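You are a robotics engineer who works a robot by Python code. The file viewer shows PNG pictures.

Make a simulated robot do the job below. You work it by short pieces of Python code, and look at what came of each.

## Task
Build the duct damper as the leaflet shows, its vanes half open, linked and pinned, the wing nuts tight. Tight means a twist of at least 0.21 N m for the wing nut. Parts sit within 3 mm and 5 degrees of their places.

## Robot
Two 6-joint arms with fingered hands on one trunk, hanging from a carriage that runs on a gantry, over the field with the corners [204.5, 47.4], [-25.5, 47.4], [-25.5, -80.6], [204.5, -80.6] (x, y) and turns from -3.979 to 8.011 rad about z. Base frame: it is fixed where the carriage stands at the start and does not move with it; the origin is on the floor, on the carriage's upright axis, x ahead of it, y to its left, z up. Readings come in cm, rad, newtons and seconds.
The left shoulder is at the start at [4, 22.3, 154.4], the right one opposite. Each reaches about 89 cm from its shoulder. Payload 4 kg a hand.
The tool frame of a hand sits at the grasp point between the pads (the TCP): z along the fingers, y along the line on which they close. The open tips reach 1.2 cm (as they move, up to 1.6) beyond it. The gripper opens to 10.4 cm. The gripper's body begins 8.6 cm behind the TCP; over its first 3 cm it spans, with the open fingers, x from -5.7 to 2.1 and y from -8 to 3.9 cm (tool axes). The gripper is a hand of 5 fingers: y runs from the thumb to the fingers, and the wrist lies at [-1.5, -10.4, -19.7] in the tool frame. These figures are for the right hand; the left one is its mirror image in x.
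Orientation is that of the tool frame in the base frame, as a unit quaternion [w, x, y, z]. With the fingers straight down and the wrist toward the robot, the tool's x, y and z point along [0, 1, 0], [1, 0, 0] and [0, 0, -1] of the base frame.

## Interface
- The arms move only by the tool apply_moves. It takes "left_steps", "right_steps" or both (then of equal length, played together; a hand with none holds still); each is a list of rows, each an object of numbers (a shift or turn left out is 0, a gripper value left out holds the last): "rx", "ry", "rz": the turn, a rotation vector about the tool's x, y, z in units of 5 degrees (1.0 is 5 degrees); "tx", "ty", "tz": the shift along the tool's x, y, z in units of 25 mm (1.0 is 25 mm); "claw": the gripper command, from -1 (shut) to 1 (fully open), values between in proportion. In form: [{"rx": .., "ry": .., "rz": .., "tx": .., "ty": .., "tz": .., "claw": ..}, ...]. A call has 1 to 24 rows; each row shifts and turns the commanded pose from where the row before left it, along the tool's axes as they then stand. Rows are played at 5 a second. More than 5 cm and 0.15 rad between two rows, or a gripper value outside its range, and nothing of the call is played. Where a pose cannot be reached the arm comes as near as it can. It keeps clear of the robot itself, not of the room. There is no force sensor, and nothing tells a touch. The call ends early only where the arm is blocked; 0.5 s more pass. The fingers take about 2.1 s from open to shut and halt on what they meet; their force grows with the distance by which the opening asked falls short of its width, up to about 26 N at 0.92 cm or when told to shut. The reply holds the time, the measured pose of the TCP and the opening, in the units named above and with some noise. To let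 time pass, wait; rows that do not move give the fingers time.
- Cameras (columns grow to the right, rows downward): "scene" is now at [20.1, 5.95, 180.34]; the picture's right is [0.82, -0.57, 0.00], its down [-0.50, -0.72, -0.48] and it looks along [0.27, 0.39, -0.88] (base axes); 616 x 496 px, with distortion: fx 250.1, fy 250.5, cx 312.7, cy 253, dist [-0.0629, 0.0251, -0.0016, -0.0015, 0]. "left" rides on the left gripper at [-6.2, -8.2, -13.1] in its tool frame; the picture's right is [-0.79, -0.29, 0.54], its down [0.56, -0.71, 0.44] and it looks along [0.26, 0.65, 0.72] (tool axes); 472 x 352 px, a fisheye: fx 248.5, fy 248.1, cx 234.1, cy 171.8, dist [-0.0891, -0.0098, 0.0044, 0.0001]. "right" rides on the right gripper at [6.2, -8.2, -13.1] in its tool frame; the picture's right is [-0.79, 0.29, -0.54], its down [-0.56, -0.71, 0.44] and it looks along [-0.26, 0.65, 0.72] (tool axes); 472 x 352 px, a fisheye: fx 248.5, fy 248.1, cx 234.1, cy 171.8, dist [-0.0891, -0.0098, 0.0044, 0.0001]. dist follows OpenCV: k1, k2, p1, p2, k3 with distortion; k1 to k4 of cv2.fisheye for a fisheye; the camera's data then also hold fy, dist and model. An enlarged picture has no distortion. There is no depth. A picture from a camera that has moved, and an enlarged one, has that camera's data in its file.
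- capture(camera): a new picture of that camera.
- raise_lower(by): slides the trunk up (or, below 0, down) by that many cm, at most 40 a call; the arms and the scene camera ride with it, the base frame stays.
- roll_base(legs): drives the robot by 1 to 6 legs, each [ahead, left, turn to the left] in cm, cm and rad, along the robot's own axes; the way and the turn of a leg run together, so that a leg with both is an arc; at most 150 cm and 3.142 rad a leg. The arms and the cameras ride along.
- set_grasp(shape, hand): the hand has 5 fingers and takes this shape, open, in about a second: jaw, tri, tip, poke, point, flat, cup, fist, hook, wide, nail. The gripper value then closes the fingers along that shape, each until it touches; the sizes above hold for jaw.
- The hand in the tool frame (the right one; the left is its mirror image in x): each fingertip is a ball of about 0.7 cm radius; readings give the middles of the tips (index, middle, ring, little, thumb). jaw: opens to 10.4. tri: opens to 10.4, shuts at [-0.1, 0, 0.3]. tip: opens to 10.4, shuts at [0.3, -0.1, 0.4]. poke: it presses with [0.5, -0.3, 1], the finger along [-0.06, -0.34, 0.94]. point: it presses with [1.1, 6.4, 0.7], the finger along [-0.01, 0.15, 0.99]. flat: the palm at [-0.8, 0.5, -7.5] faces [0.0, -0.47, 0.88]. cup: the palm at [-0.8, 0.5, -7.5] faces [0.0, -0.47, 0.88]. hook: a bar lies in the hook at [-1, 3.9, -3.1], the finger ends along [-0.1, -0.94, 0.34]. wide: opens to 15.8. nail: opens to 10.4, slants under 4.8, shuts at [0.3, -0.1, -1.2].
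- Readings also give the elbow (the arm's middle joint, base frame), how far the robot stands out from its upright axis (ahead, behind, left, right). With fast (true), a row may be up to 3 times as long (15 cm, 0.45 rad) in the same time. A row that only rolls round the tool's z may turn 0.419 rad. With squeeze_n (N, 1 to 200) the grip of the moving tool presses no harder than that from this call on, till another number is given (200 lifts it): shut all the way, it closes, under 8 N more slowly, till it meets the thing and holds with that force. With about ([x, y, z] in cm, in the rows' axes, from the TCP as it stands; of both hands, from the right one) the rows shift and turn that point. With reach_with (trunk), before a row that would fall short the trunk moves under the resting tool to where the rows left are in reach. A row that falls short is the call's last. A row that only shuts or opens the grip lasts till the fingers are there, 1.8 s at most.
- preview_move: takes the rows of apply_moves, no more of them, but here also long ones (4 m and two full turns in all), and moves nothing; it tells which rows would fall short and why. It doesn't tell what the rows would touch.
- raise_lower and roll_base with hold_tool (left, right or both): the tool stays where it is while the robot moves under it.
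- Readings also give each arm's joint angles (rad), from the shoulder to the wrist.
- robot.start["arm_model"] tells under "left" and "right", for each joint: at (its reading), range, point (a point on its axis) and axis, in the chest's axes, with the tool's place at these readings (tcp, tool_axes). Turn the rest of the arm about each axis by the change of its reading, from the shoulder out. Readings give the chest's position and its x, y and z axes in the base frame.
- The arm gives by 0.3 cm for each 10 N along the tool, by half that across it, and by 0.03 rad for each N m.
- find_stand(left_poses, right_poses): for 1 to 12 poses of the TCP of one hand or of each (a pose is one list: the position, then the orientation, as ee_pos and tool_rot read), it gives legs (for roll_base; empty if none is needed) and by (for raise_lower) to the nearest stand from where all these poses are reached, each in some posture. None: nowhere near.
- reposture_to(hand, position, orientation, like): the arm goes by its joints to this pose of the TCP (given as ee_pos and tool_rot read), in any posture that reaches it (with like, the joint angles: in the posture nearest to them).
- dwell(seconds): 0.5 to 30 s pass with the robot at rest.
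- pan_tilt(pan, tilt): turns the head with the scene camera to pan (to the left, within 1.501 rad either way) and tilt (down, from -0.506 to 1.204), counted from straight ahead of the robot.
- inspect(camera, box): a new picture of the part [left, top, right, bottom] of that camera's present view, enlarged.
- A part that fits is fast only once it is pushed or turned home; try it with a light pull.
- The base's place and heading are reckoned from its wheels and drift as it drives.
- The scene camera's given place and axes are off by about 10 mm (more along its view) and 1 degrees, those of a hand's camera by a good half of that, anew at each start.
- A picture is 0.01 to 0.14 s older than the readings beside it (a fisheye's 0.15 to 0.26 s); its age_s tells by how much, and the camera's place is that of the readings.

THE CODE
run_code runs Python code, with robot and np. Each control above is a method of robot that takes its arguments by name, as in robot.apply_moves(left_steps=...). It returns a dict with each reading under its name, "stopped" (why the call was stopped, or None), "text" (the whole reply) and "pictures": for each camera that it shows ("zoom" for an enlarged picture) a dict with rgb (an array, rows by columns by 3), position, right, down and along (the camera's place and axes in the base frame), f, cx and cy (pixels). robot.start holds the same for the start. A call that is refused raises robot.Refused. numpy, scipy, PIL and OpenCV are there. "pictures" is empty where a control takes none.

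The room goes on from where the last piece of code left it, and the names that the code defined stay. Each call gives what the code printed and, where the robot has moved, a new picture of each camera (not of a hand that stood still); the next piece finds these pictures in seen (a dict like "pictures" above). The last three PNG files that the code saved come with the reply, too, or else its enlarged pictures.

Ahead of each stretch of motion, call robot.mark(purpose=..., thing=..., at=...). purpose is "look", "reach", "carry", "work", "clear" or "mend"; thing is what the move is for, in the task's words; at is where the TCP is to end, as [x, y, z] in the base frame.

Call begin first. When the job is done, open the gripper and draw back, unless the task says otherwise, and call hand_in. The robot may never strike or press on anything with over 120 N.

Request:
begin()

```text
The code runs in /workdir/runs/start0.
clock: 0.0
left_ee_pos: [26.38, 36.47, 108.41]
left_tool_rot: [-0.001, 0.706, 0.708, 0.0]
left_finger_gap: 10.35
left_shape: jaw
left_fingertips: [[-1.09, 5.81, 0.34], [1.03, 5.9, 0.42], [3.11, 5.91, -0.01], [5.44, 5.47, -1.85], [0.03, -5.86, 0.17]]
left_joint angles: [-0.904, 0.784, 0.0, 2.313, 0.023, -0.757, 0.768]
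left_elbow: [-13.37, 46.44, 137.04]
right_ee_pos: [61.95, 7.5, 98.09]
right_tool_rot: [0.0, 0.707, 0.707, 0.0]
right_finger_gap: 10.34
right_shape: jaw
right_fingertips: [[1.13, 5.83, 0.25], [-1.02, 5.96, 0.4], [-3.04, 5.84, 0.05], [-5.48, 5.47, -1.83], [0.01, -5.89, 0.26]]
right_joint angles: [0.906, -0.372, 0.0, 0.15, 2.407, 0.552, -2.386]
right_elbow: [31.09, -10.08, 136.86]
trunk travel left (down, up): [-71.7, 8.3]
robot x, y, heading: [0.32, -0.49, -0.001]
stands out: [69.4, 21.0, 54.6, 29.5]
chest position: [-0.02, 0.03, 154.52]
chest axes: [[1.0, 0.0, 0.0], [0.0, 1.0, 0.0], [0.0, 0.0, 1.0]]
head pan, tilt: [0.967, 1.072]
at 0 s; pictures: scene, right, left
```

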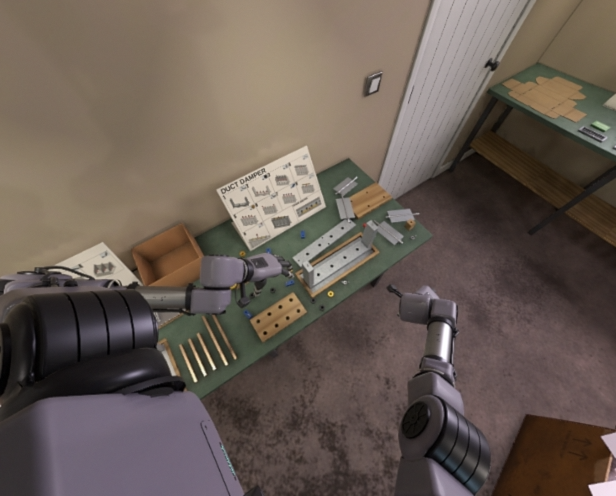

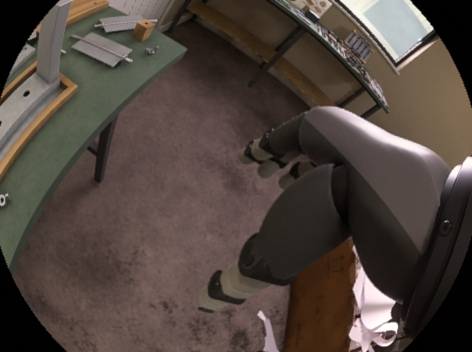

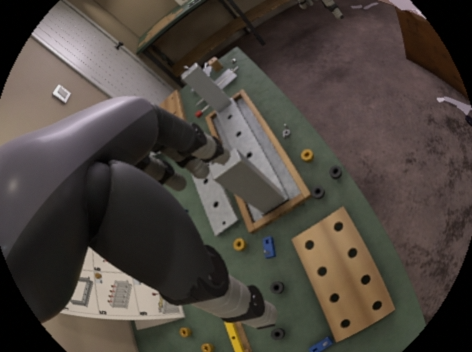

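```python
import pprint
print(robot.start.keys())
pprint.pprint({k:v for k,v in robot.start.items() if k not in('pictures','text')})
r=robot.inspect(camera='scene',box=[210,140,335,255])
print(r['text'])
print({k:(v if k!='rgb' else v.shape) for k,v in r['pictures']['zoom'].items()})
r=robot.inspect(camera='scene',box=[230,165,440,335])
```

```text
dict_keys(['stopped', 'text', 'clock', 'left_ee_pos', 'left_tool_rot', 'left_finger_gap', 'left_shape', 'left_fingertips', 'left_joint angles', 'left_elbow', 'right_ee_pos', 'right_tool_rot', 'right_finger_gap', 'right_shape', 'right_fingertips', 'right_joint angles', 'right_elbow', 'trunk travel left (down, up)', 'robot x, y, heading', 'stands out', 'chest position', 'chest axes', 'head pan, tilt', 'pictures', 'arm_model'])
{'arm_model': {'left': {'at': [-0.90321,
                               0.78348,
                               0.0,
                               2.31221,
                               0.02199,
                               -0.75747,
                               0.76777],
                        'axis': [[0.0, -1.0, 0.0],
                                 [0.6191, 0.0, -0.7853],
                                 [0.0, 0.0, 0.0],
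                                 [-0.5543, -0.7084, -0.4369],
                                 [-0.8323, 0.4766, 0.2831],
                                 [-0.5543, -0.7197, -0.4181],
                                 [-0.6017, -0.0006, 0.7987]],
                        'point': [[4.0, 15.23, 0.0],
                                  [4.0, 22.3, 0.0],
                                  [-1.74, 29.59, -4.53],
                                  [-13.27, 46.59, -17.47],
                                  [-5.02, 43.45, -22.85],
                                  [15.93, 37.95, -26.18],
                                  [19.24, 37.95, -30.57]],
                        'range': [[-1.15192, 2.96706],
                                  [-0.40143, 2.56563],
                                  [0.0, 0.0],
                                  [0.03491, 2.51327],
                                  [-2.86234, 2.86234],
                                  [-2.00713, 2.00713],
                                  [-3.00197, 3.00197]],
                        'slides': [False,
                                   False,
                                   False,
                                   False,
                                   False,
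                                   False,
                                   False],
                        'tcp': [26.37, 36.46, -45.91],
                        'tool_axes': [[-0.0005, 1.0, 0.0003],
                                      [1.0, 0.0005, -0.0002],
                                      [-0.0002, 0.0003, -1.0]]},
               'right': {'at': [0.90565,
                                -0.37176,
                                0.0,
                                0.14957,
                                2.40646,
                                0.55083,
                                -2.38517],
                         'axis': [[0.0, -1.0, 0.0],
                                  [-0.6172, 0.0, -0.7868],
                                  [0.0, 0.0, 0.0],
                                  [0.2858, -0.9317, -0.2242],
                                  [0.8168, 0.3591, -0.4514],
                                  [-0.548, 0.7274, -0.413],
                                  [0.6018, 0.0, -0.7986]],
                         'point': [[4.0, -15.24, 0.0],
                                   [4.0, -22.3, 0.0],
                                   [11.57, -18.55, -5.93],
                                   [31.1, -9.8, -17.41],
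                                   [37.65, -6.09, -24.48],
                                   [51.38, 6.01, -36.55],
                                   [54.69, 6.01, -40.94]],
                         'range': [[-1.15192, 2.96706],
                                   [-0.40143, 2.56563],
                                   [0.0, 0.0],
                                   [0.03491, 2.51327],
                                   [-2.86234, 2.86234],
                                   [-2.00713, 2.00713],
                                   [-3.00197, 3.00197]],
                         'slides': [False,
                                    False,
                                    False,
                                    False,
                                    False,
                                    False,
                                    False],
                         'tcp': [61.82, 7.51, -56.27],
                         'tool_axes': [[0.0001, 1.0, 0.0],
                                       [1.0, -0.0001, 0.0],
                                       [0.0, 0.0, -1.0]]}},
 'chest axes': [[1.0, 0.0, 0.0], [0.0, 1.0, 0.0], [0.0, 0.0, 1.0]],
 'chest position': [-0.02, 0.03, 154.52],
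 'clock': 0.0,
 'head pan, tilt': [0.967, 1.072],
 'left_ee_pos': [26.38, 36.47, 108.41],
 'left_elbow': [-13.37, 46.44, 137.04],
 'left_finger_gap': 10.35,
 'left_fingertips': [[-1.09, 5.81, 0.34],
                     [1.03, 5.9, 0.42],
                     [3.11, 5.91, -0.01],
                     [5.44, 5.47, -1.85],
                     [0.03, -5.86, 0.17]],
 'left_joint angles': [-0.904, 0.784, 0.0, 2.313, 0.023, -0.757, 0.768],
 'left_shape': 'jaw',
 'left_tool_rot': [-0.001, 0.706, 0.708, 0.0],
 'right_ee_pos': [61.95, 7.5, 98.09],
 'right_elbow': [31.09, -10.08, 136.86],
 'right_finger_gap': 10.34,
 'right_fingertips': [[1.13, 5.83, 0.25],
                      [-1.02, 5.96, 0.4],
                      [-3.04, 5.84, 0.05],
                      [-5.48, 5.47, -1.83],
                      [0.01, -5.89, 0.26]],
 'right_joint angles': [0.906, -0.372, 0.0, 0.15, 2.407, 0.552, -2.386],
 'right_shape': 'jaw',
 'right_tool_rot': [0.0, 0.707, 0.707, 0.0],
 'robot x, y, heading': [0.32, -0.49, -0.001],
 'stands out': [69.4, 21.0, 54.6, 29.5],
 'stopped': None,
 'trunk travel left (down, up)': [-71.7, 8.3]}
4.29 times; it has an f, cx and cy of its own
{'position': array([ 20.1 ,   5.95, 180.34]), 'right': array([ 0.8231, -0.5679,  0.    ]), 'down': array([-0.4985, -0.7226, -0.479 ]), 'along': array([ 0.272 ,  0.3942, -0.8778]), 'f': 1071.8, 'cx': 483.2, 'cy': 491.3, 'age_s': 0.027, 'rgb': (500, 616, 3)}
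at 0 s; pictures: 002_zoom.png, 003_zoom.png
```

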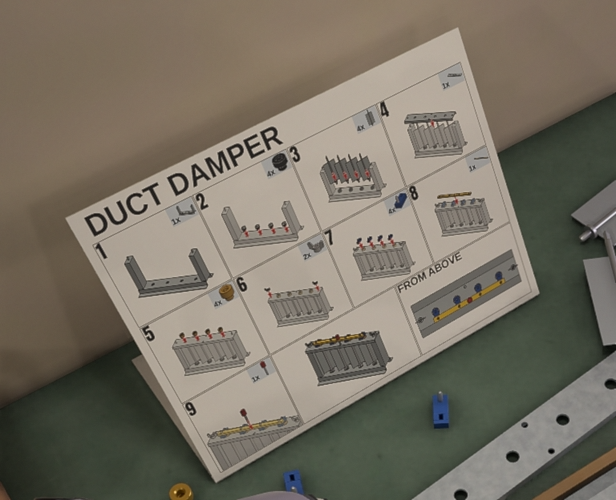

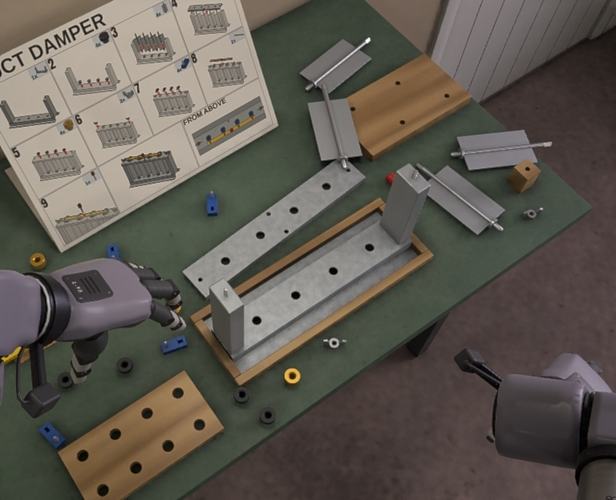

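```python
from PIL import Image
import cv2
def zoom(cam,box):
    r=robot.inspect(camera=cam,box=[float(b) for b in box]); return r['pictures']['zoom']
def save(img,name,s=1):
    im=Image.fromarray(np.ascontiguousarray(img))
    if s!=1: im=im.resize((int(im.width*s),int(im.height*s)),Image.LANCZOS)
    im.save(name)
z1=zoom('scene',[215,170,295,250]); z2=zoom('scene',[260,142,340,222])
print({k:(v if k!='rgb' else v.shape) for k,v in z1.items()})
save(z1['rgb'],'a.png',2.5); save(z2['rgb'],'b.png',2.5)
```

```text
{'position': array([ 20.1 ,   5.95, 180.34]), 'right': array([ 0.8231, -0.5679,  0.    ]), 'down': array([-0.4985, -0.7226, -0.479 ]), 'along': array([ 0.272 ,  0.3942, -0.8778]), 'f': 1547.4, 'cx': 668.7, 'cy': 518.7, 'age_s': 0.027, 'rgb': (500, 616, 3)}
at 0 s; pictures: a.png, b.png
```

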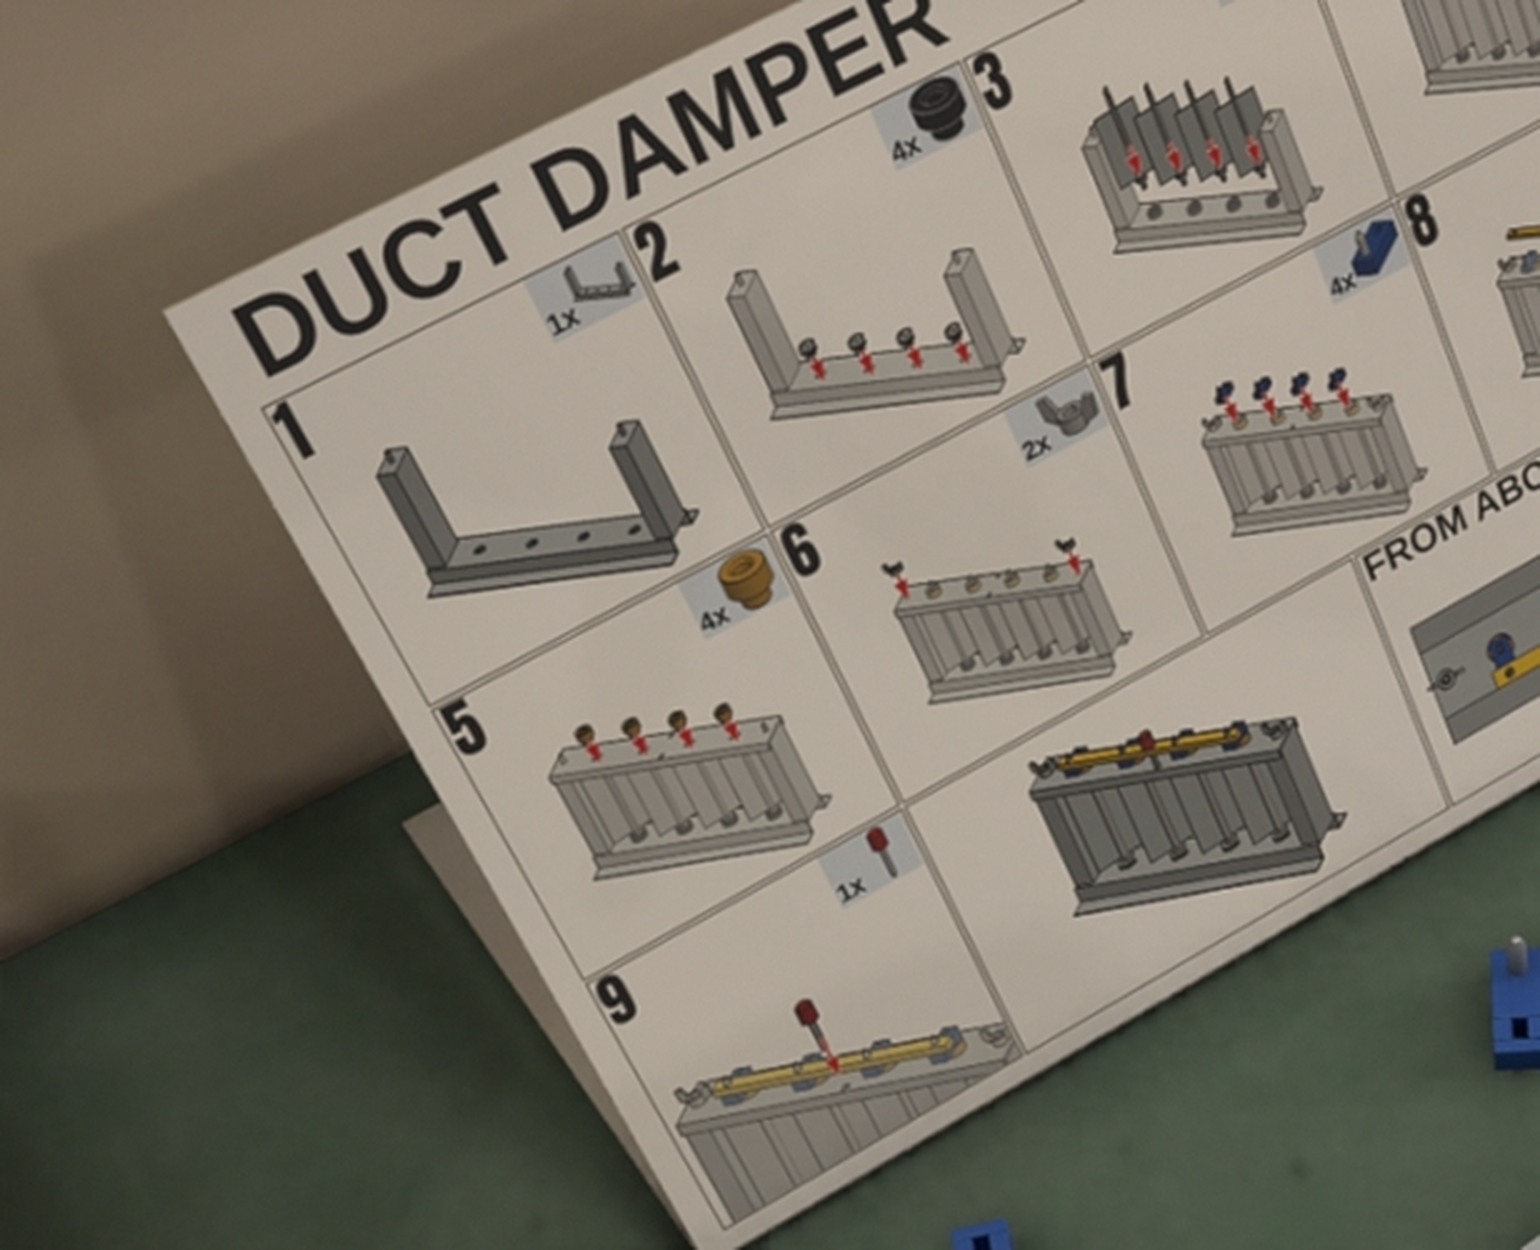

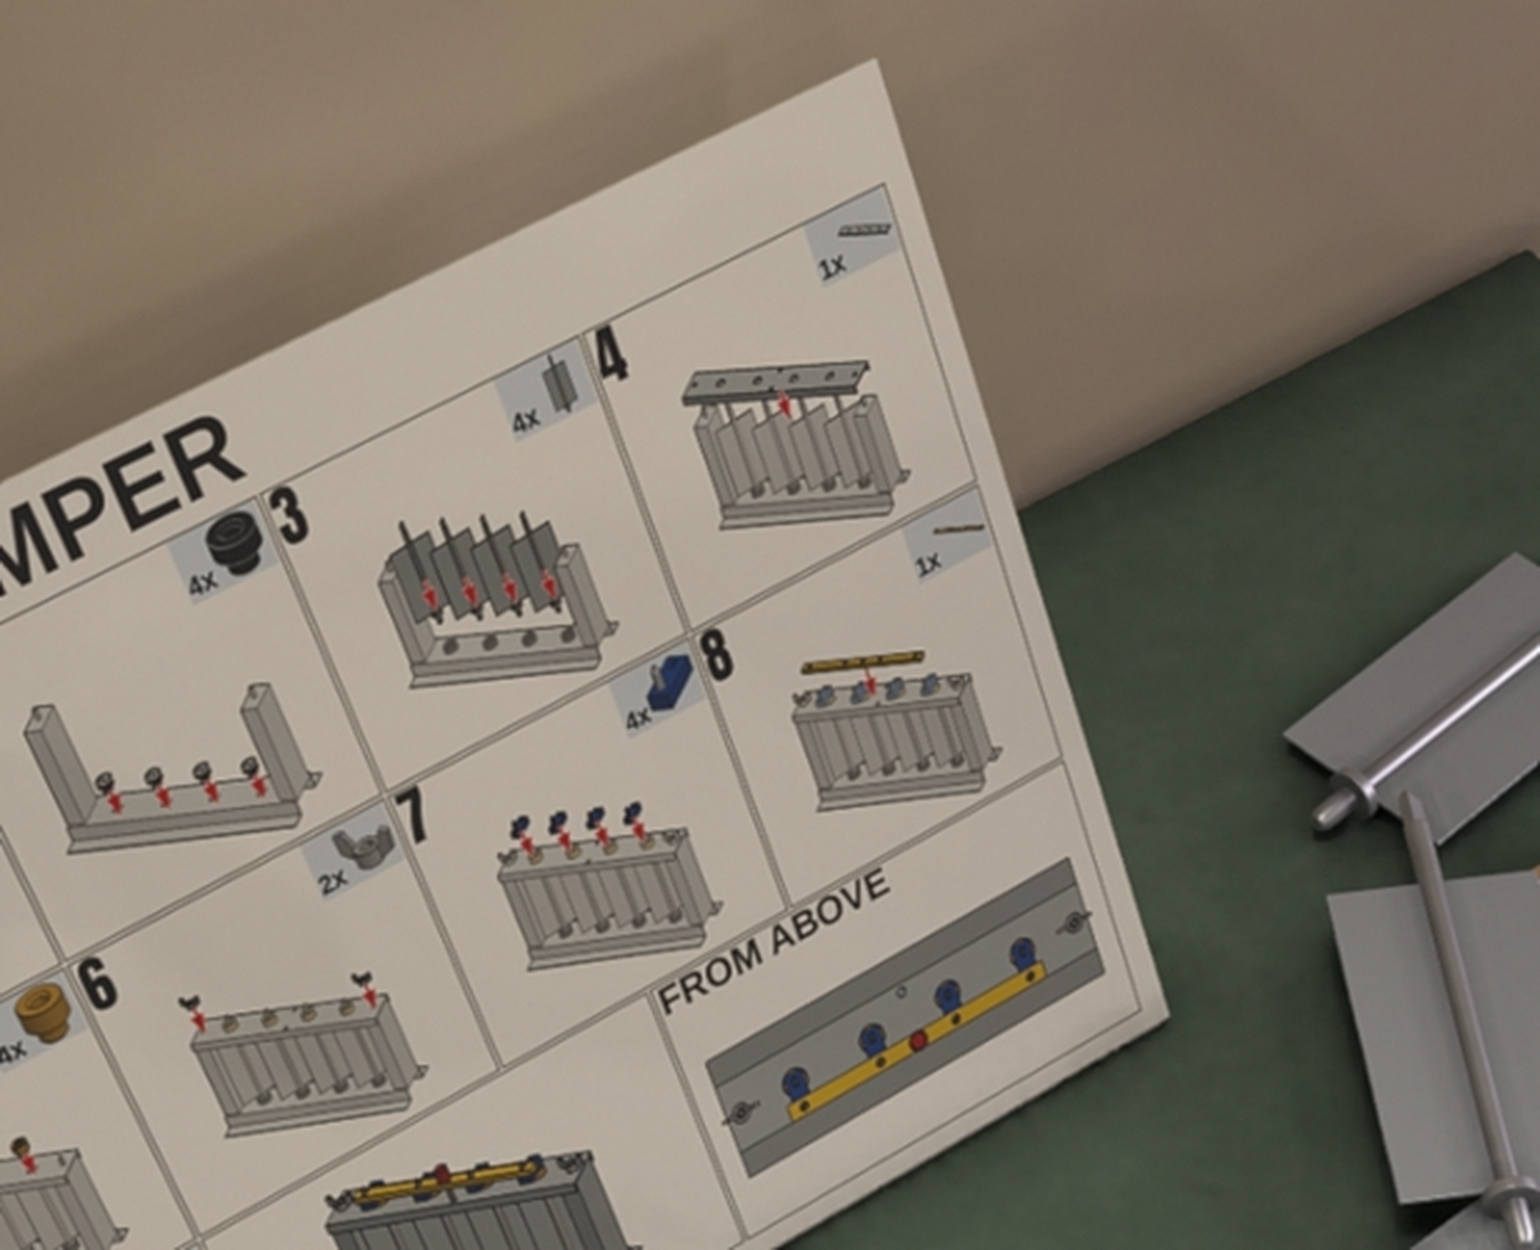

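```python
z3=zoom('scene',[325,165,425,246]); z4=zoom('scene',[285,215,385,296]); z5=zoom('scene',[225,245,345,342])
for z,n in((z3,'a'),(z4,'b'),(z5,'c')): save(z['rgb'],n+'.png',2.2)
```

```text
at 0 s; pictures: a.png, b.png, c.png
```

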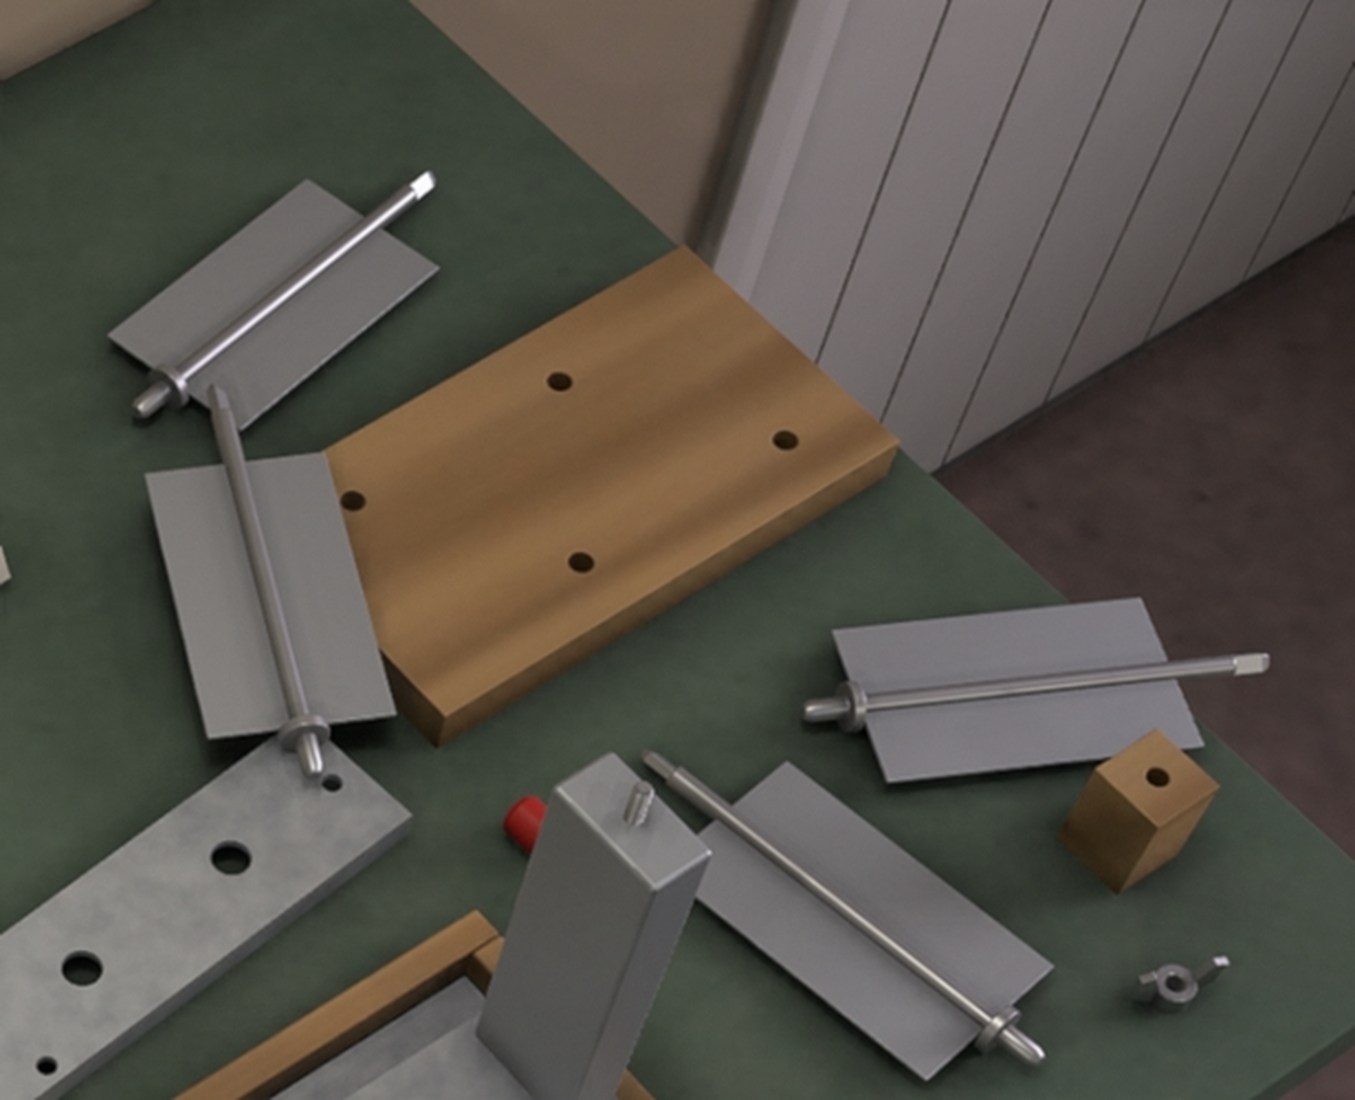

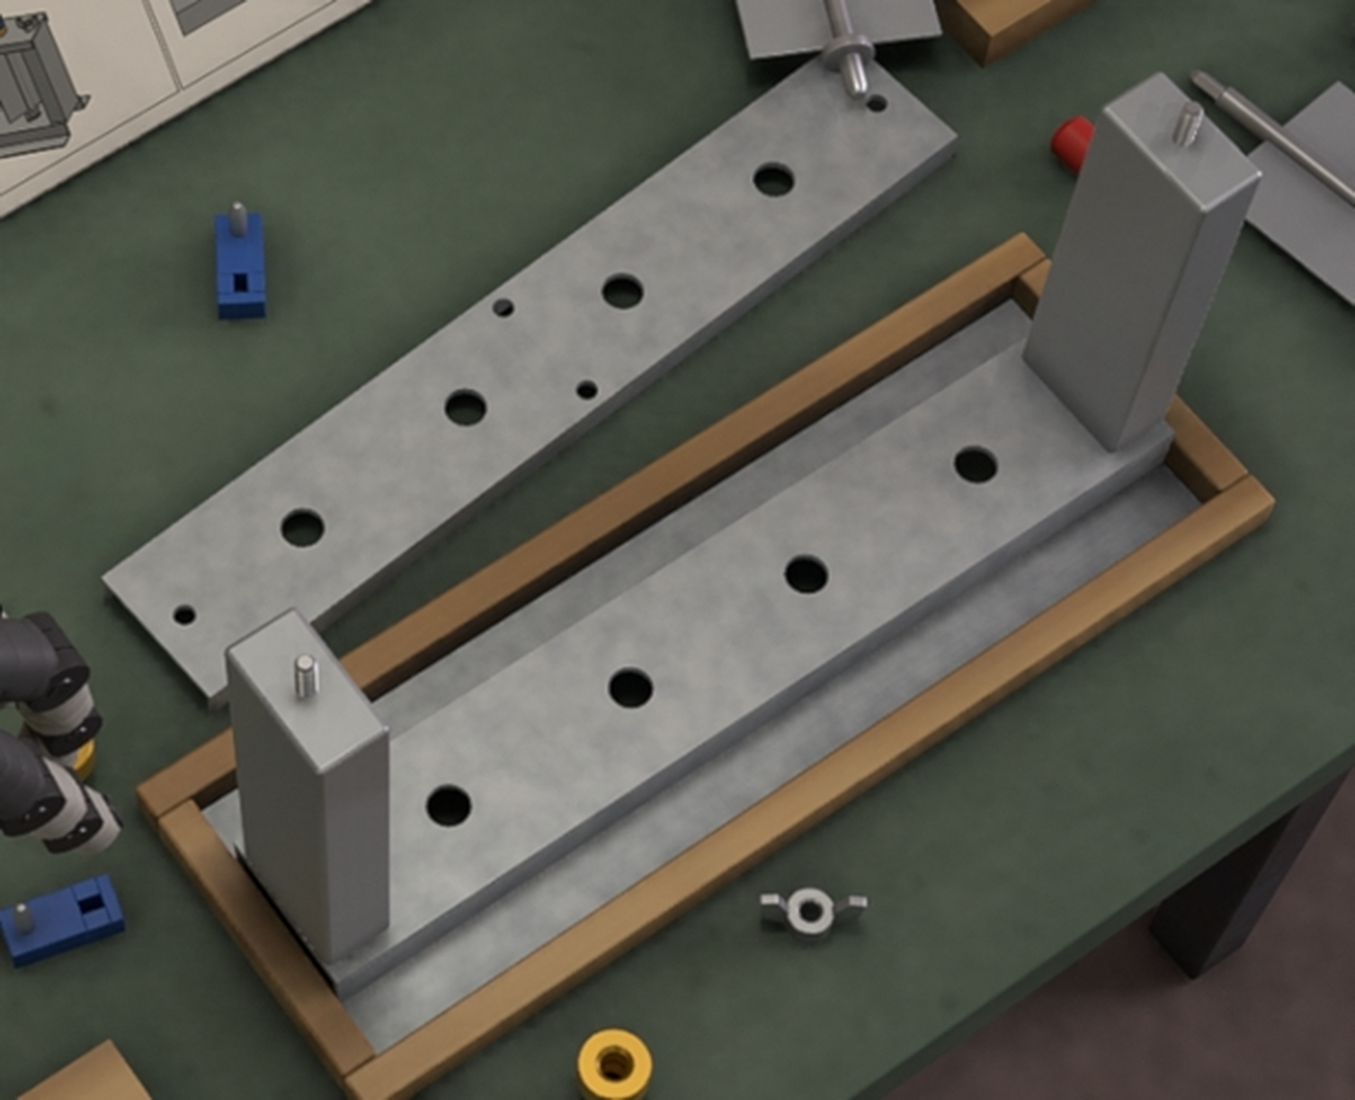

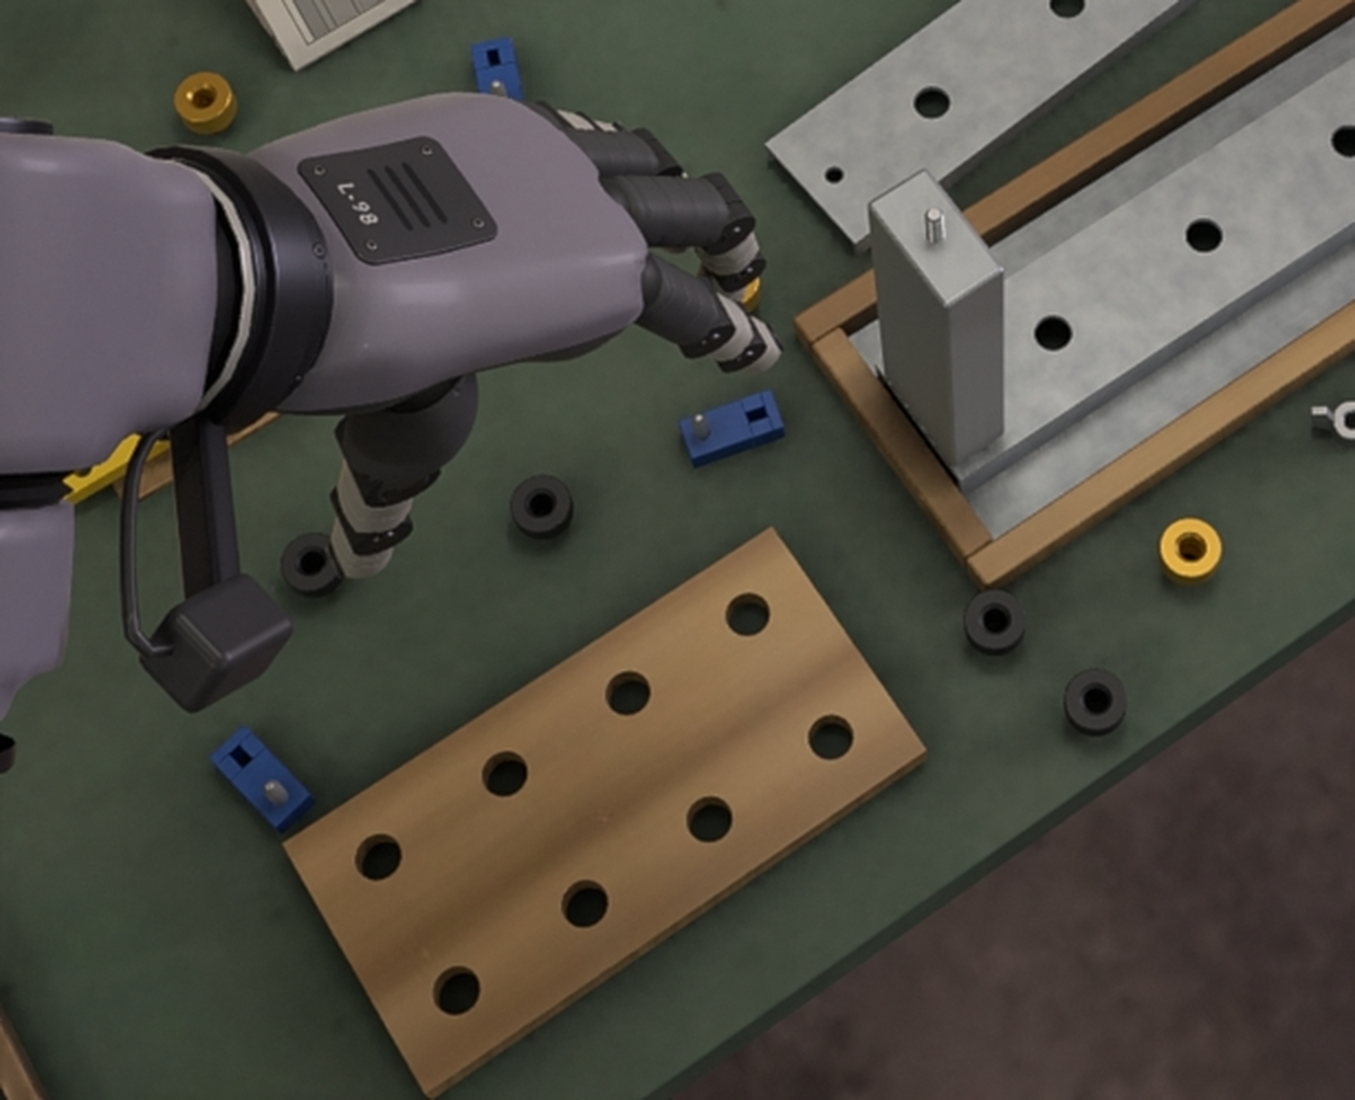

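```python
from scipy.spatial.transform import Rotation as Rot
from scipy.optimize import least_squares
np.set_printoptions(precision=2,suppress=True,linewidth=150)
for c in ('scene','left','right'):
    print(c,{k:(v if k!='rgb' else v.shape) for k,v in robot.start['pictures'][c].items()})
def camR(p): 
    M=np.array([p['right'],p['down'],p['along']],float).T
    U,_,Vt=np.linalg.svd(M); return U@Vt
def ray(p,u,v):
    K=np.array([[p['f'],0,p['cx']],[0,p.get('fy',p['f']),p['cy']],[0,0,1.]])
    pt=np.array([[[u,v]]],float)
    if p.get('dist') is None: x=np.array([(u-p['cx'])/p['f'],(v-p['cy'])/p.get('fy',p['f'])])
    elif 'fish' in str(p.get('model','')): x=cv2.fisheye.undistortPoints(pt,K,np.array(p['dist'],float))[0,0]
    else: x=cv2.undistortPoints(pt,K,np.array(p['dist'],float))[0,0]
    d=camR(p)@np.array([x[0],x[1],1.]); return np.array(p['position'],float),d/np.linalg.norm(d)
def onz(p,u,v,z):
    o,d=ray(p,u,v); return o+d*(z-o[2])/d[2]
def tri(*rs):
    A=np.zeros((3,3));b=np.zeros(3)
    for o,d in rs:
        M=np.eye(3)-np.outer(d,d);A+=M;b+=M@o
    x=np.linalg.solve(A,b); return x,[round(float(np.linalg.norm(np.cross(x-o,d))),2) for o,d in rs]
zl=zoom('left',[200,80,400,300]); zr=zoom('right',[0,0,200,150])
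print({k:(v if k!='rgb' else v.shape) for k,v in zl.items()})
save(zl['rgb'],'a.png',2.5); save(zr['rgb'],'b.png',2.5)
z6=zoom('scene',[60,200,300,400]); save(z6['rgb'],'c.png',2)
```

```text
scene {'position': array([ 20.1 ,   5.95, 180.34]), 'right': array([ 0.82, -0.57,  0.  ]), 'down': array([-0.5 , -0.72, -0.48]), 'along': array([ 0.27,  0.39, -0.88]), 'f': 250.1, 'cx': 312.7, 'cy': 253.0, 'fy': 250.5, 'dist': array([-0.06,  0.03, -0.  , -0.  ,  0.  ]), 'model': 'radial', 'age_s': 0.027, 'rgb': (496, 616, 3)}
left {'position': array([ 18.19,  30.12, 121.66]), 'right': array([-0.29, -0.79, -0.54]), 'down': array([-0.71,  0.56, -0.43]), 'along': array([ 0.64,  0.26, -0.72]), 'f': 248.5, 'cx': 234.1, 'cy': 171.8, 'fy': 248.1, 'dist': array([-0.09, -0.01,  0.  ,  0.  ]), 'model': 'fisheye', 'age_s': 0.208, 'rgb': (352, 472, 3)}
right {'position': array([ 53.66,  13.65, 111.28]), 'right': array([ 0.29, -0.79,  0.54]), 'down': array([-0.71, -0.56, -0.43]), 'along': array([ 0.65, -0.26, -0.72]), 'f': 248.5, 'cx': 234.1, 'cy': 171.8, 'fy': 248.1, 'dist': array([-0.09, -0.01,  0.  ,  0.  ]), 'model': 'fisheye', 'age_s': 0.212, 'rgb': (352, 472, 3)}
{'position': array([ 18.19,  30.12, 121.66]), 'right': array([-0.29, -0.79, -0.54]), 'down': array([-0.71,  0.56, -0.43]), 'along': array([ 0.64,  0.26, -0.72]), 'f': 360.0, 'cx': 78.5, 'cy': 184.5, 'age_s': 0.208, 'rgb': (472, 472, 3)}
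at 0 s; pictures: a.png, b.png, c.png
```

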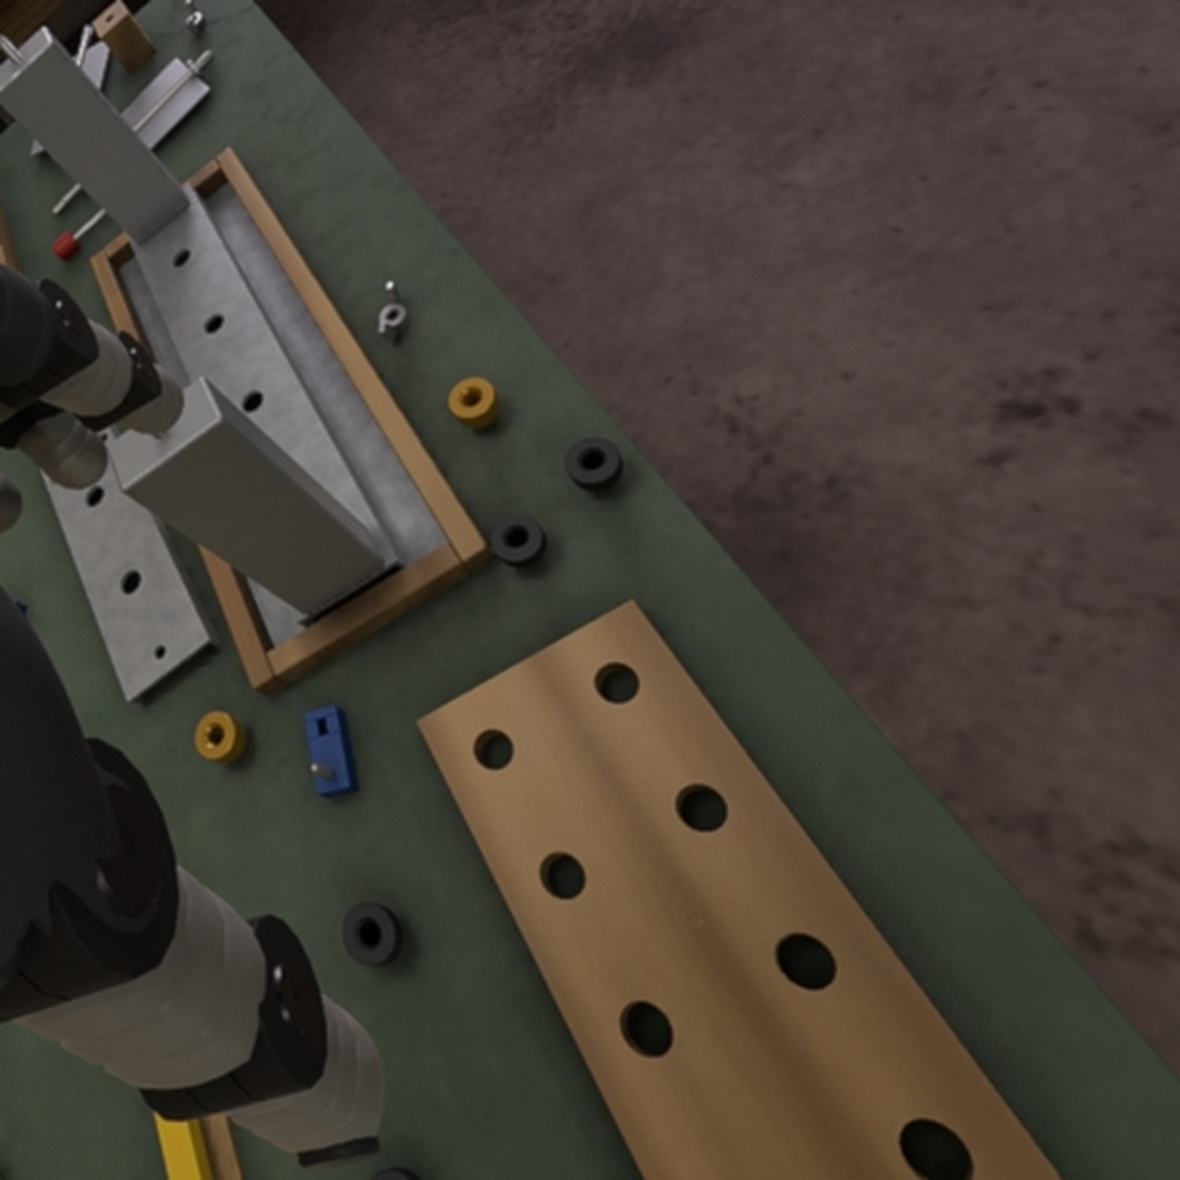

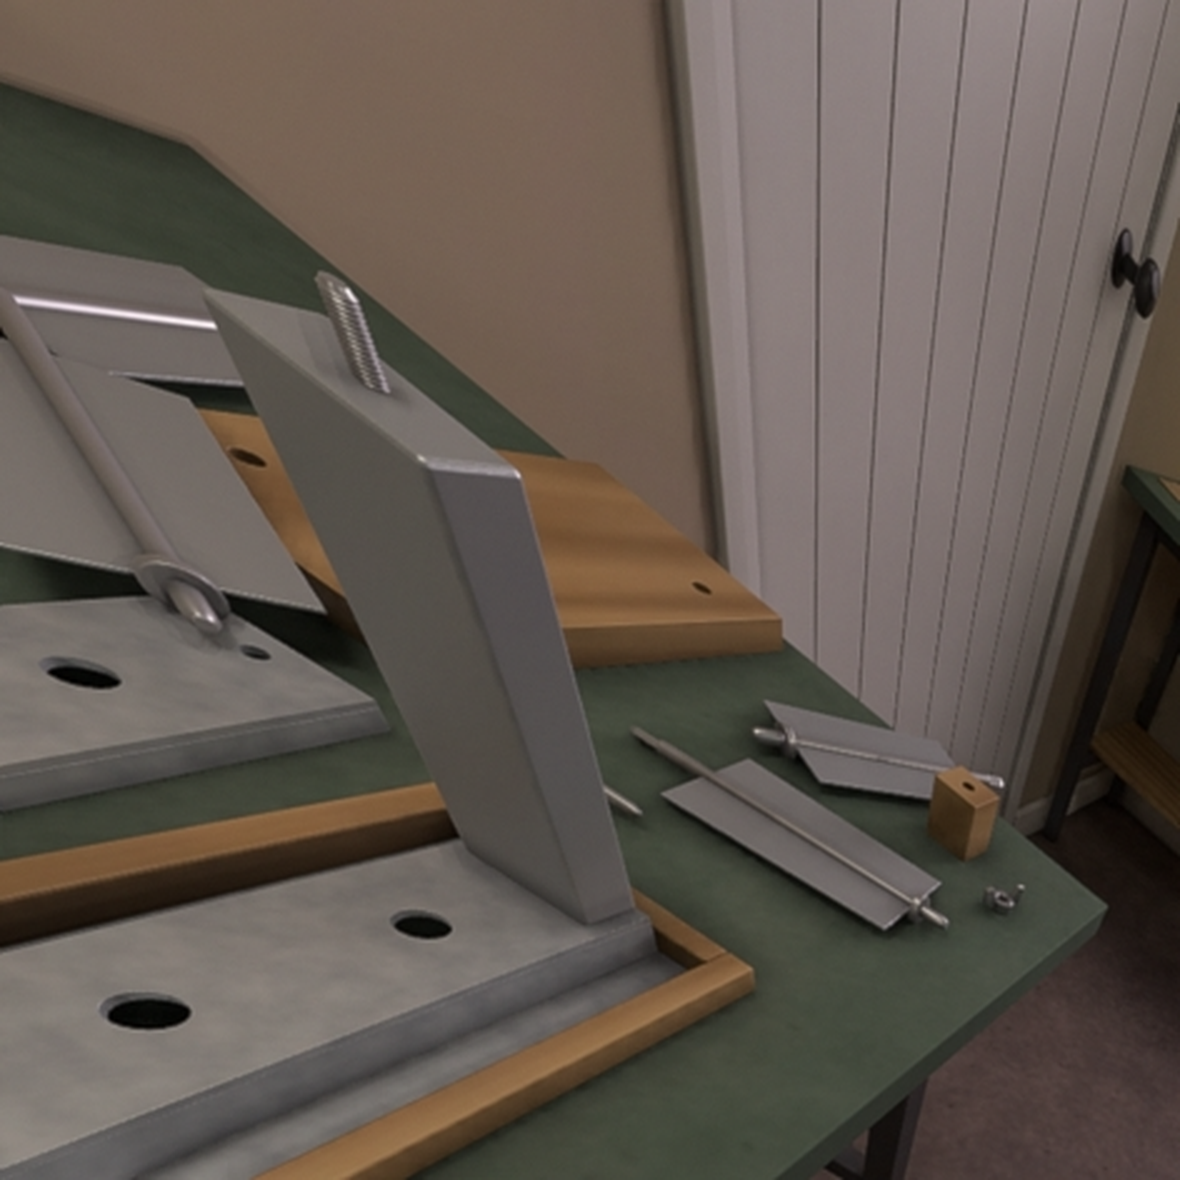

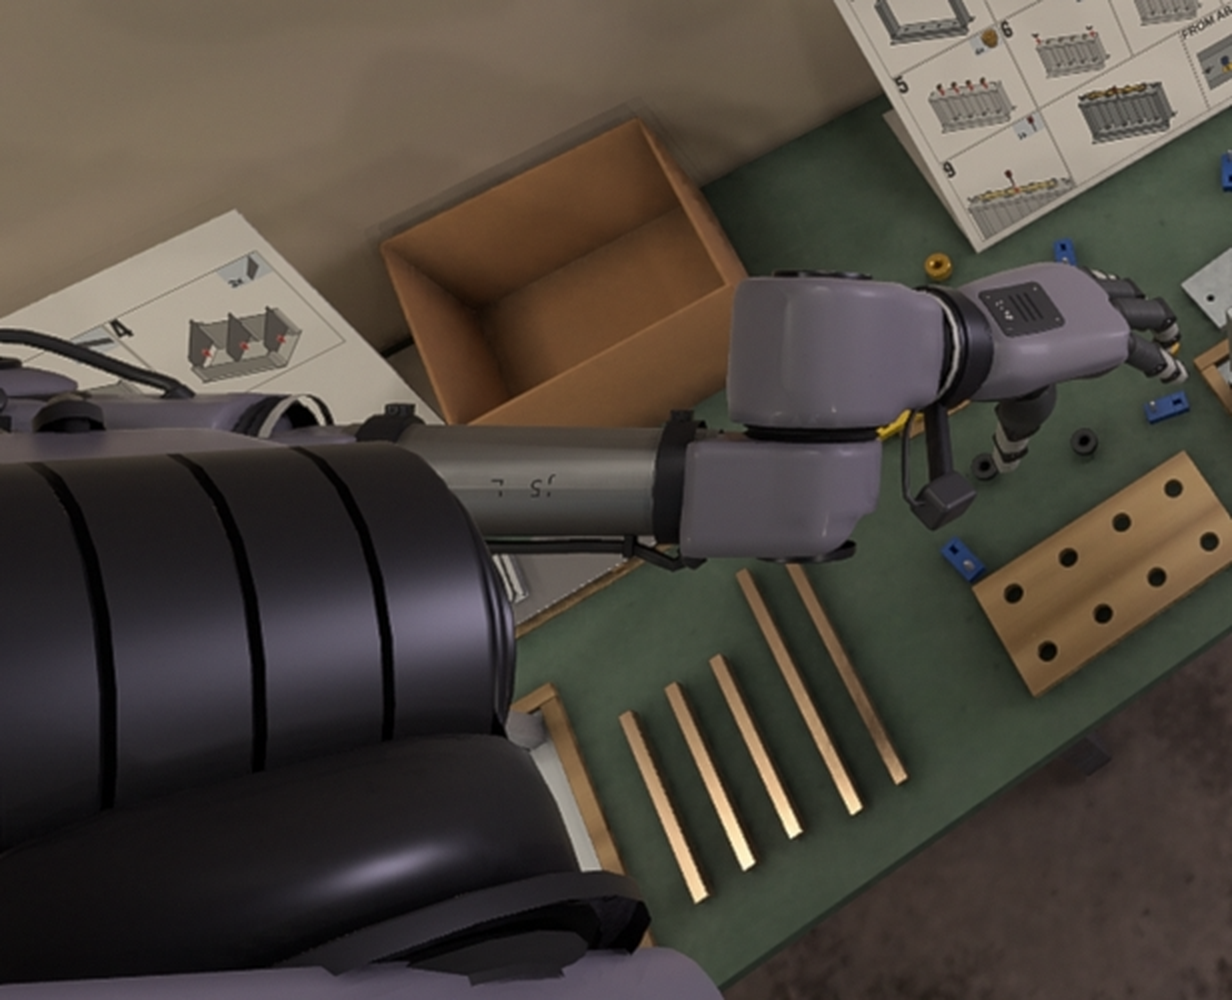

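```python
def R_(p,U,V,s): return ray(p,(U+.5)/s-.5,(V+.5)/s-.5)
def Z_(p,U,V,s,z): return onz(p,(U+.5)/s-.5,(V+.5)/s-.5,z)
print('hole4',tri(R_(z4,976,464,2.2),R_(zl,182,258,2.5),R_(zr,421,924,2.5)))
print('hole3',tri(R_(z4,806,574,2.2),R_(zl,214,323,2.5),R_(zr,146,1011,2.5)))
print('hole2',tri(R_(z4,631,688,2.2),R_(zl,253,401,2.5)))
print('stud R top',tri(R_(z4,1190,108,2.2),R_(zr,333,280,2.5)))
print('post R corner',tri(R_(z4,1205,208,2.2),R_(zr,432,468,2.5)))
print('post L corner',tri(R_(z4,322,770,2.2),R_(zl,217,413,2.5)))
print('rail hole small R',tri(R_(z4,877,103,2.2),R_(zr,255,652,2.5)))
print('rail hole4',tri(R_(z4,773,179,2.2),R_(zr,83,672,2.5)))
print('rail small L',tri(R_(z4,184,615,2.2),R_(zl,160,652,2.5)))
print('yellow',tri(R_(z5,1190,546,2.2),R_(zl,471,396,2.5)))
print('black',tri(R_(z5,1096,697,2.2),R_(zl,594,459,2.5)))
print('black',tri(R_(z5,540,502,2.2),R_(zl,370,933,2.5)))
print('board hole',tri(R_(z3,785,440,2.2),R_(zr,702,588,2.5)))
print('block hole',tri(R_(z3,1157,777,2.2),R_(zr,968,786,2.5)))
print('block foot',tri(R_(z3,1119,891,2.2),R_(zr,967,859,2.5)))
print('nut R',tri(R_(z3,1176,984,2.2),R_(zr,1002,898,2.5)))
print('vane tip',tri(R_(z3,646,756,2.2),R_(zr,633,731,2.5)))
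print('vane foot',tri(R_(z3,1042,1057,2.2),R_(zr,946,923,2.5)))
```

```text
hole4 (array([67.22, 39.06, 84.29]), [0.4, 0.28, 0.42])
hole3 (array([60.22, 39.1 , 84.11]), [0.39, 0.27, 0.41])
hole2 (array([52.9 , 39.1 , 84.53]), [0.18, 0.18])
stud R top (array([72.51, 39.86, 99.59]), [0.0, 0.0])
post R corner (array([71.72, 37.71, 97.65]), [0.03, 0.03])
post L corner (array([39.8 , 36.88, 99.09]), [0.05, 0.05])
rail hole small R (array([74.87, 53.77, 81.97]), [0.03, 0.03])
rail hole4 (array([69.83, 53.32, 81.89]), [0.04, 0.04])
rail small L (array([43.15, 50.23, 82.85]), [0.0, 0.0])
yellow (array([44.96, 29.38, 84.48]), [0.31, 0.31])
black (array([38.89, 26.82, 84.15]), [0.42, 0.42])
black (array([27.07, 46.37, 79.17]), [0.13, 0.13])
board hole (array([98.67, 55.85, 83.06]), [0.16, 0.16])
block hole (array([96.97, 35.71, 85.48]), [0.2, 0.2])
block foot (array([95.5 , 34.07, 81.55]), [0.32, 0.32])
nut R (array([93.9 , 30.1 , 81.99]), [0.19, 0.19])
vane tip (array([85.6 , 48.55, 81.18]), [0.02, 0.02])
vane foot (array([88.16, 30.74, 81.65]), [0.15, 0.15])
at 0 s; pictures: none, as the robot has not moved
```

```python
AM=robot.start['arm_model']
def fk(h,q,full=False):
    m=AM[h]; T=np.eye(4); pts=[]
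    for i in range(7):
        a=np.array(m['axis'][i],float); p=np.array(m['point'][i],float)
        pts.append(T[:3,:3]@p+T[:3,3])
        if i==2: continue
        a/=np.linalg.norm(a); th=q[i]-m['at'][i]
        K=np.array([[0,-a[2],a[1]],[a[2],0,-a[0]],[-a[1],a[0],0]])
        Rm=np.eye(3)+np.sin(th)*K+(1-np.cos(th))*K@K
        E=np.eye(4);E[:3,:3]=Rm;E[:3,3]=p-Rm@p; T=T@E
    R0=np.array(m['tool_axes'],float).T
    P=T[:3,:3]@np.array(m['tcp'])+T[:3,3]; Rr=T[:3,:3]@R0
    return (P,Rr,pts) if full else (P,Rr)
IDX=[0,1,3,4,5,6]
def ik1(h,P,Rm,q0,it=40):
    q=np.array(q0,float); lim=np.array(AM[h]['range'])
    for k in range(it):
        m=AM[h]; T=np.eye(4); ax=[];pp=[]
        for i in IDX:
            a=np.array(m['axis'][i],float); a/=np.linalg.norm(a); p=np.array(m['point'][i],float)
            ax.append(T[:3,:3]@a); pp.append(T[:3,:3]@p+T[:3,3]); th=q[i]-m['at'][i]
            K=np.array([[0,-a[2],a[1]],[a[2],0,-a[0]],[-a[1],a[0],0]])
            Rk=np.eye(3)+np.sin(th)*K+(1-np.cos(th))*K@K
            E=np.eye(4);E[:3,:3]=Rk;E[:3,3]=p-Rk@p; T=T@E
        Pc=T[:3,:3]@np.array(m['tcp'])+T[:3,3]; Rc=T[:3,:3]@np.array(m['tool_axes'],float).T
        e=np.r_[P-Pc,20*cv2.Rodrigues(Rm@Rc.T)[0].ravel()]
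        if np.linalg.norm(e)<0.02: break
        ax=np.array(ax);pp=np.array(pp)
        J=np.vstack([np.cross(ax,Pc-pp).T,20*ax.T])
        dq=np.linalg.solve(J.T@J+0.3*np.eye(6),J.T@e); s=min(1,0.5/np.abs(dq).max())
        q[IDX]+=dq*s; q=np.clip(q,lim[:,0],lim[:,1])
    return q,np.linalg.norm(e)
def Rdown(yaw):  # yaw (deg) = direction of tool y in the base plane
    a=np.radians(yaw); y=np.array([np.cos(a),np.sin(a),0]); z=np.array([0,0,-1.]); return np.array([np.cross(y,z),y,z]).T
def Rz(deg): return Rot.from_euler('z',deg,degrees=True).as_matrix()
for n,(z,U,V) in dict(vA_tip=(z3,430,178),vA_foot=(z3,137,410),vB_tip=(z3,212,388),vB_foot=(z3,315,772),vC_tip=(z3,1268,661),vC_foot=(z3,805,711),vD_tip=(z3,646,756),vD_foot=(z3,1042,1057),pin=(z3,528,825),nutR=(z3,1176,984),nutL=(z4,810,910),crank1=(z4,240,262),
   y1=(z5,205,97),crank2=(z5,497,70),crank3=(z5,730,422),crank4=(z5,260,775),k1=(z5,540,502),k2=(z5,310,560),k3=(z5,995,620),k4=(z5,1096,697),y2=(z5,1190,546),y3=(z5,740,290),link=(z5,100,470),leafL=(z5,297,68),edge=(z5,1000,840)).items():
    print(n,Z_(z,U,V,2.2,82))
```

```text
vA_tip [96.92 74.93 82.  ]
vA_foot [79.71 71.86 82.  ]
vB_tip [82.79 71.1  82.  ]
vB_foot [74.67 54.48 82.  ]
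vC_tip [106.85  38.39  82.  ]
vC_foot [91.18 46.42 82.  ]
vD_tip [85.03 48.2  82.  ]
vD_foot [87.82 30.77 82.  ]
pin [79.52 48.31 82.  ]
nutR [93.79 30.27 82.  ]
nutL [53.83 30.81 82.  ]
crank1 [52.45 61.04 82.  ]
y1 [24.47 67.89 82.  ]
crank2 [34.74 62.31 82.  ]
crank3 [34.4  44.07 82.  ]
crank4 [13.58 42.16 82.  ]
k1 [26.89 45.38 82.  ]
k2 [18.79 48.23 82.  ]
k3 [38.25 32.03 82.  ]
k4 [39.62 27.62 82.  ]
y2 [45.78 30.26 82.  ]
y3 [37.63 48.48 82.  ]
link [13.98 55.82 82.  ]
leafL [28.13 66.98 82.  ]
edge [33.87 25.38 82.  ]
at 0 s; pictures: none, as the robot has not moved
```

```python
QN=np.array([-0.5,0.6,0,1.7,0.0,-0.6,0.5])
def yawscan(h,P,stand,Rf=Rdown,c=90):
    C=np.array(stand[:3],float); Hc=Rz(stand[3])
    res={}
    q0,e=ik1(h,Hc.T@(np.array(P)-C),Hc.T@Rf(c),QN,80)
    for sgn in(1,-1):
        q=q0.copy()
        for d in range(0,190,10):
            y=c+sgn*d
            q2,e=ik1(h,Hc.T@(np.array(P)-C),Hc.T@Rf(y),q,30)
            if e<0.1: res[y]=q2
            q=q2
    return res
def rng(res):
    ks=sorted(res); out=[];
    for k in ks:
        if out and k-out[-1][1]==10: out[-1][1]=k
        else: out.append([k,k])
    return out
for st in [(56,0,140,90),(56,5,135,90),(56,-5,135,90),(56,5,145,90)]:
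    print(st)
    for h,P in [('left',(46,39,86)),('left',(67,39,86)),('left',(41,39,101)),('left',(67,39,103)),('left',(24,68,82)),('left',(40,27,82)),('left',(14,42,82)),('right',(95,74,82)),('right',(105,39,82)),('right',(46,39,103)),('right',(72,39,101))]:
        print('  ',h,P,rng(yawscan(h,P,st)))
```

```text
(56, 0, 140, 90)
   left (46, 39, 86) [[-30, 50]]
   left (67, 39, 86) []
   left (41, 39, 101) [[20, 50]]
   left (67, 39, 103) []
   left (24, 68, 82) []
   left (40, 27, 82) [[-30, 80]]
   left (14, 42, 82) [[-60, 270]]
   right (95, 74, 82) []
   right (105, 39, 82) [[-90, 210]]
   right (46, 39, 103) []
   right (72, 39, 101) [[120, 160]]
(56, 5, 135, 90)
   left (46, 39, 86) [[-10, 30]]
   left (67, 39, 86) []
   left (41, 39, 101) [[0, 50]]
   left (67, 39, 103) []
   left (24, 68, 82) [[40, 170]]
   left (40, 27, 82) [[-20, 60]]
   left (14, 42, 82) [[-30, 220]]
   right (95, 74, 82) [[60, 60], [80, 80]]
   right (105, 39, 82) [[-50, 210]]
   right (46, 39, 103) []
   right (72, 39, 101) [[130, 180]]
(56, -5, 135, 90)
   left (46, 39, 86) [[-20, 50]]
   left (67, 39, 86) []
   left (41, 39, 101) [[40, 60]]
   left (67, 39, 103) []
   left (24, 68, 82) []
   left (40, 27, 82) [[-20, 70]]
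   left (14, 42, 82) [[-40, 270]]
   right (95, 74, 82) []
   right (105, 39, 82) [[-90, 200]]
   right (46, 39, 103) []
   right (72, 39, 101) [[120, 150]]
(56, 5, 145, 90)
   left (46, 39, 86) [[-50, 60]]
   left (67, 39, 86) []
   left (41, 39, 101) [[10, 50]]
   left (67, 39, 103) []
   left (24, 68, 82) [[90, 110]]
   left (40, 27, 82) [[-80, 90]]
   left (14, 42, 82) [[-60, 270]]
   right (95, 74, 82) []
   right (105, 39, 82) [[-90, 210]]
   right (46, 39, 103) []
   right (72, 39, 101) [[120, 170]]
at 0 s; pictures: none, as the robot has not moved
```

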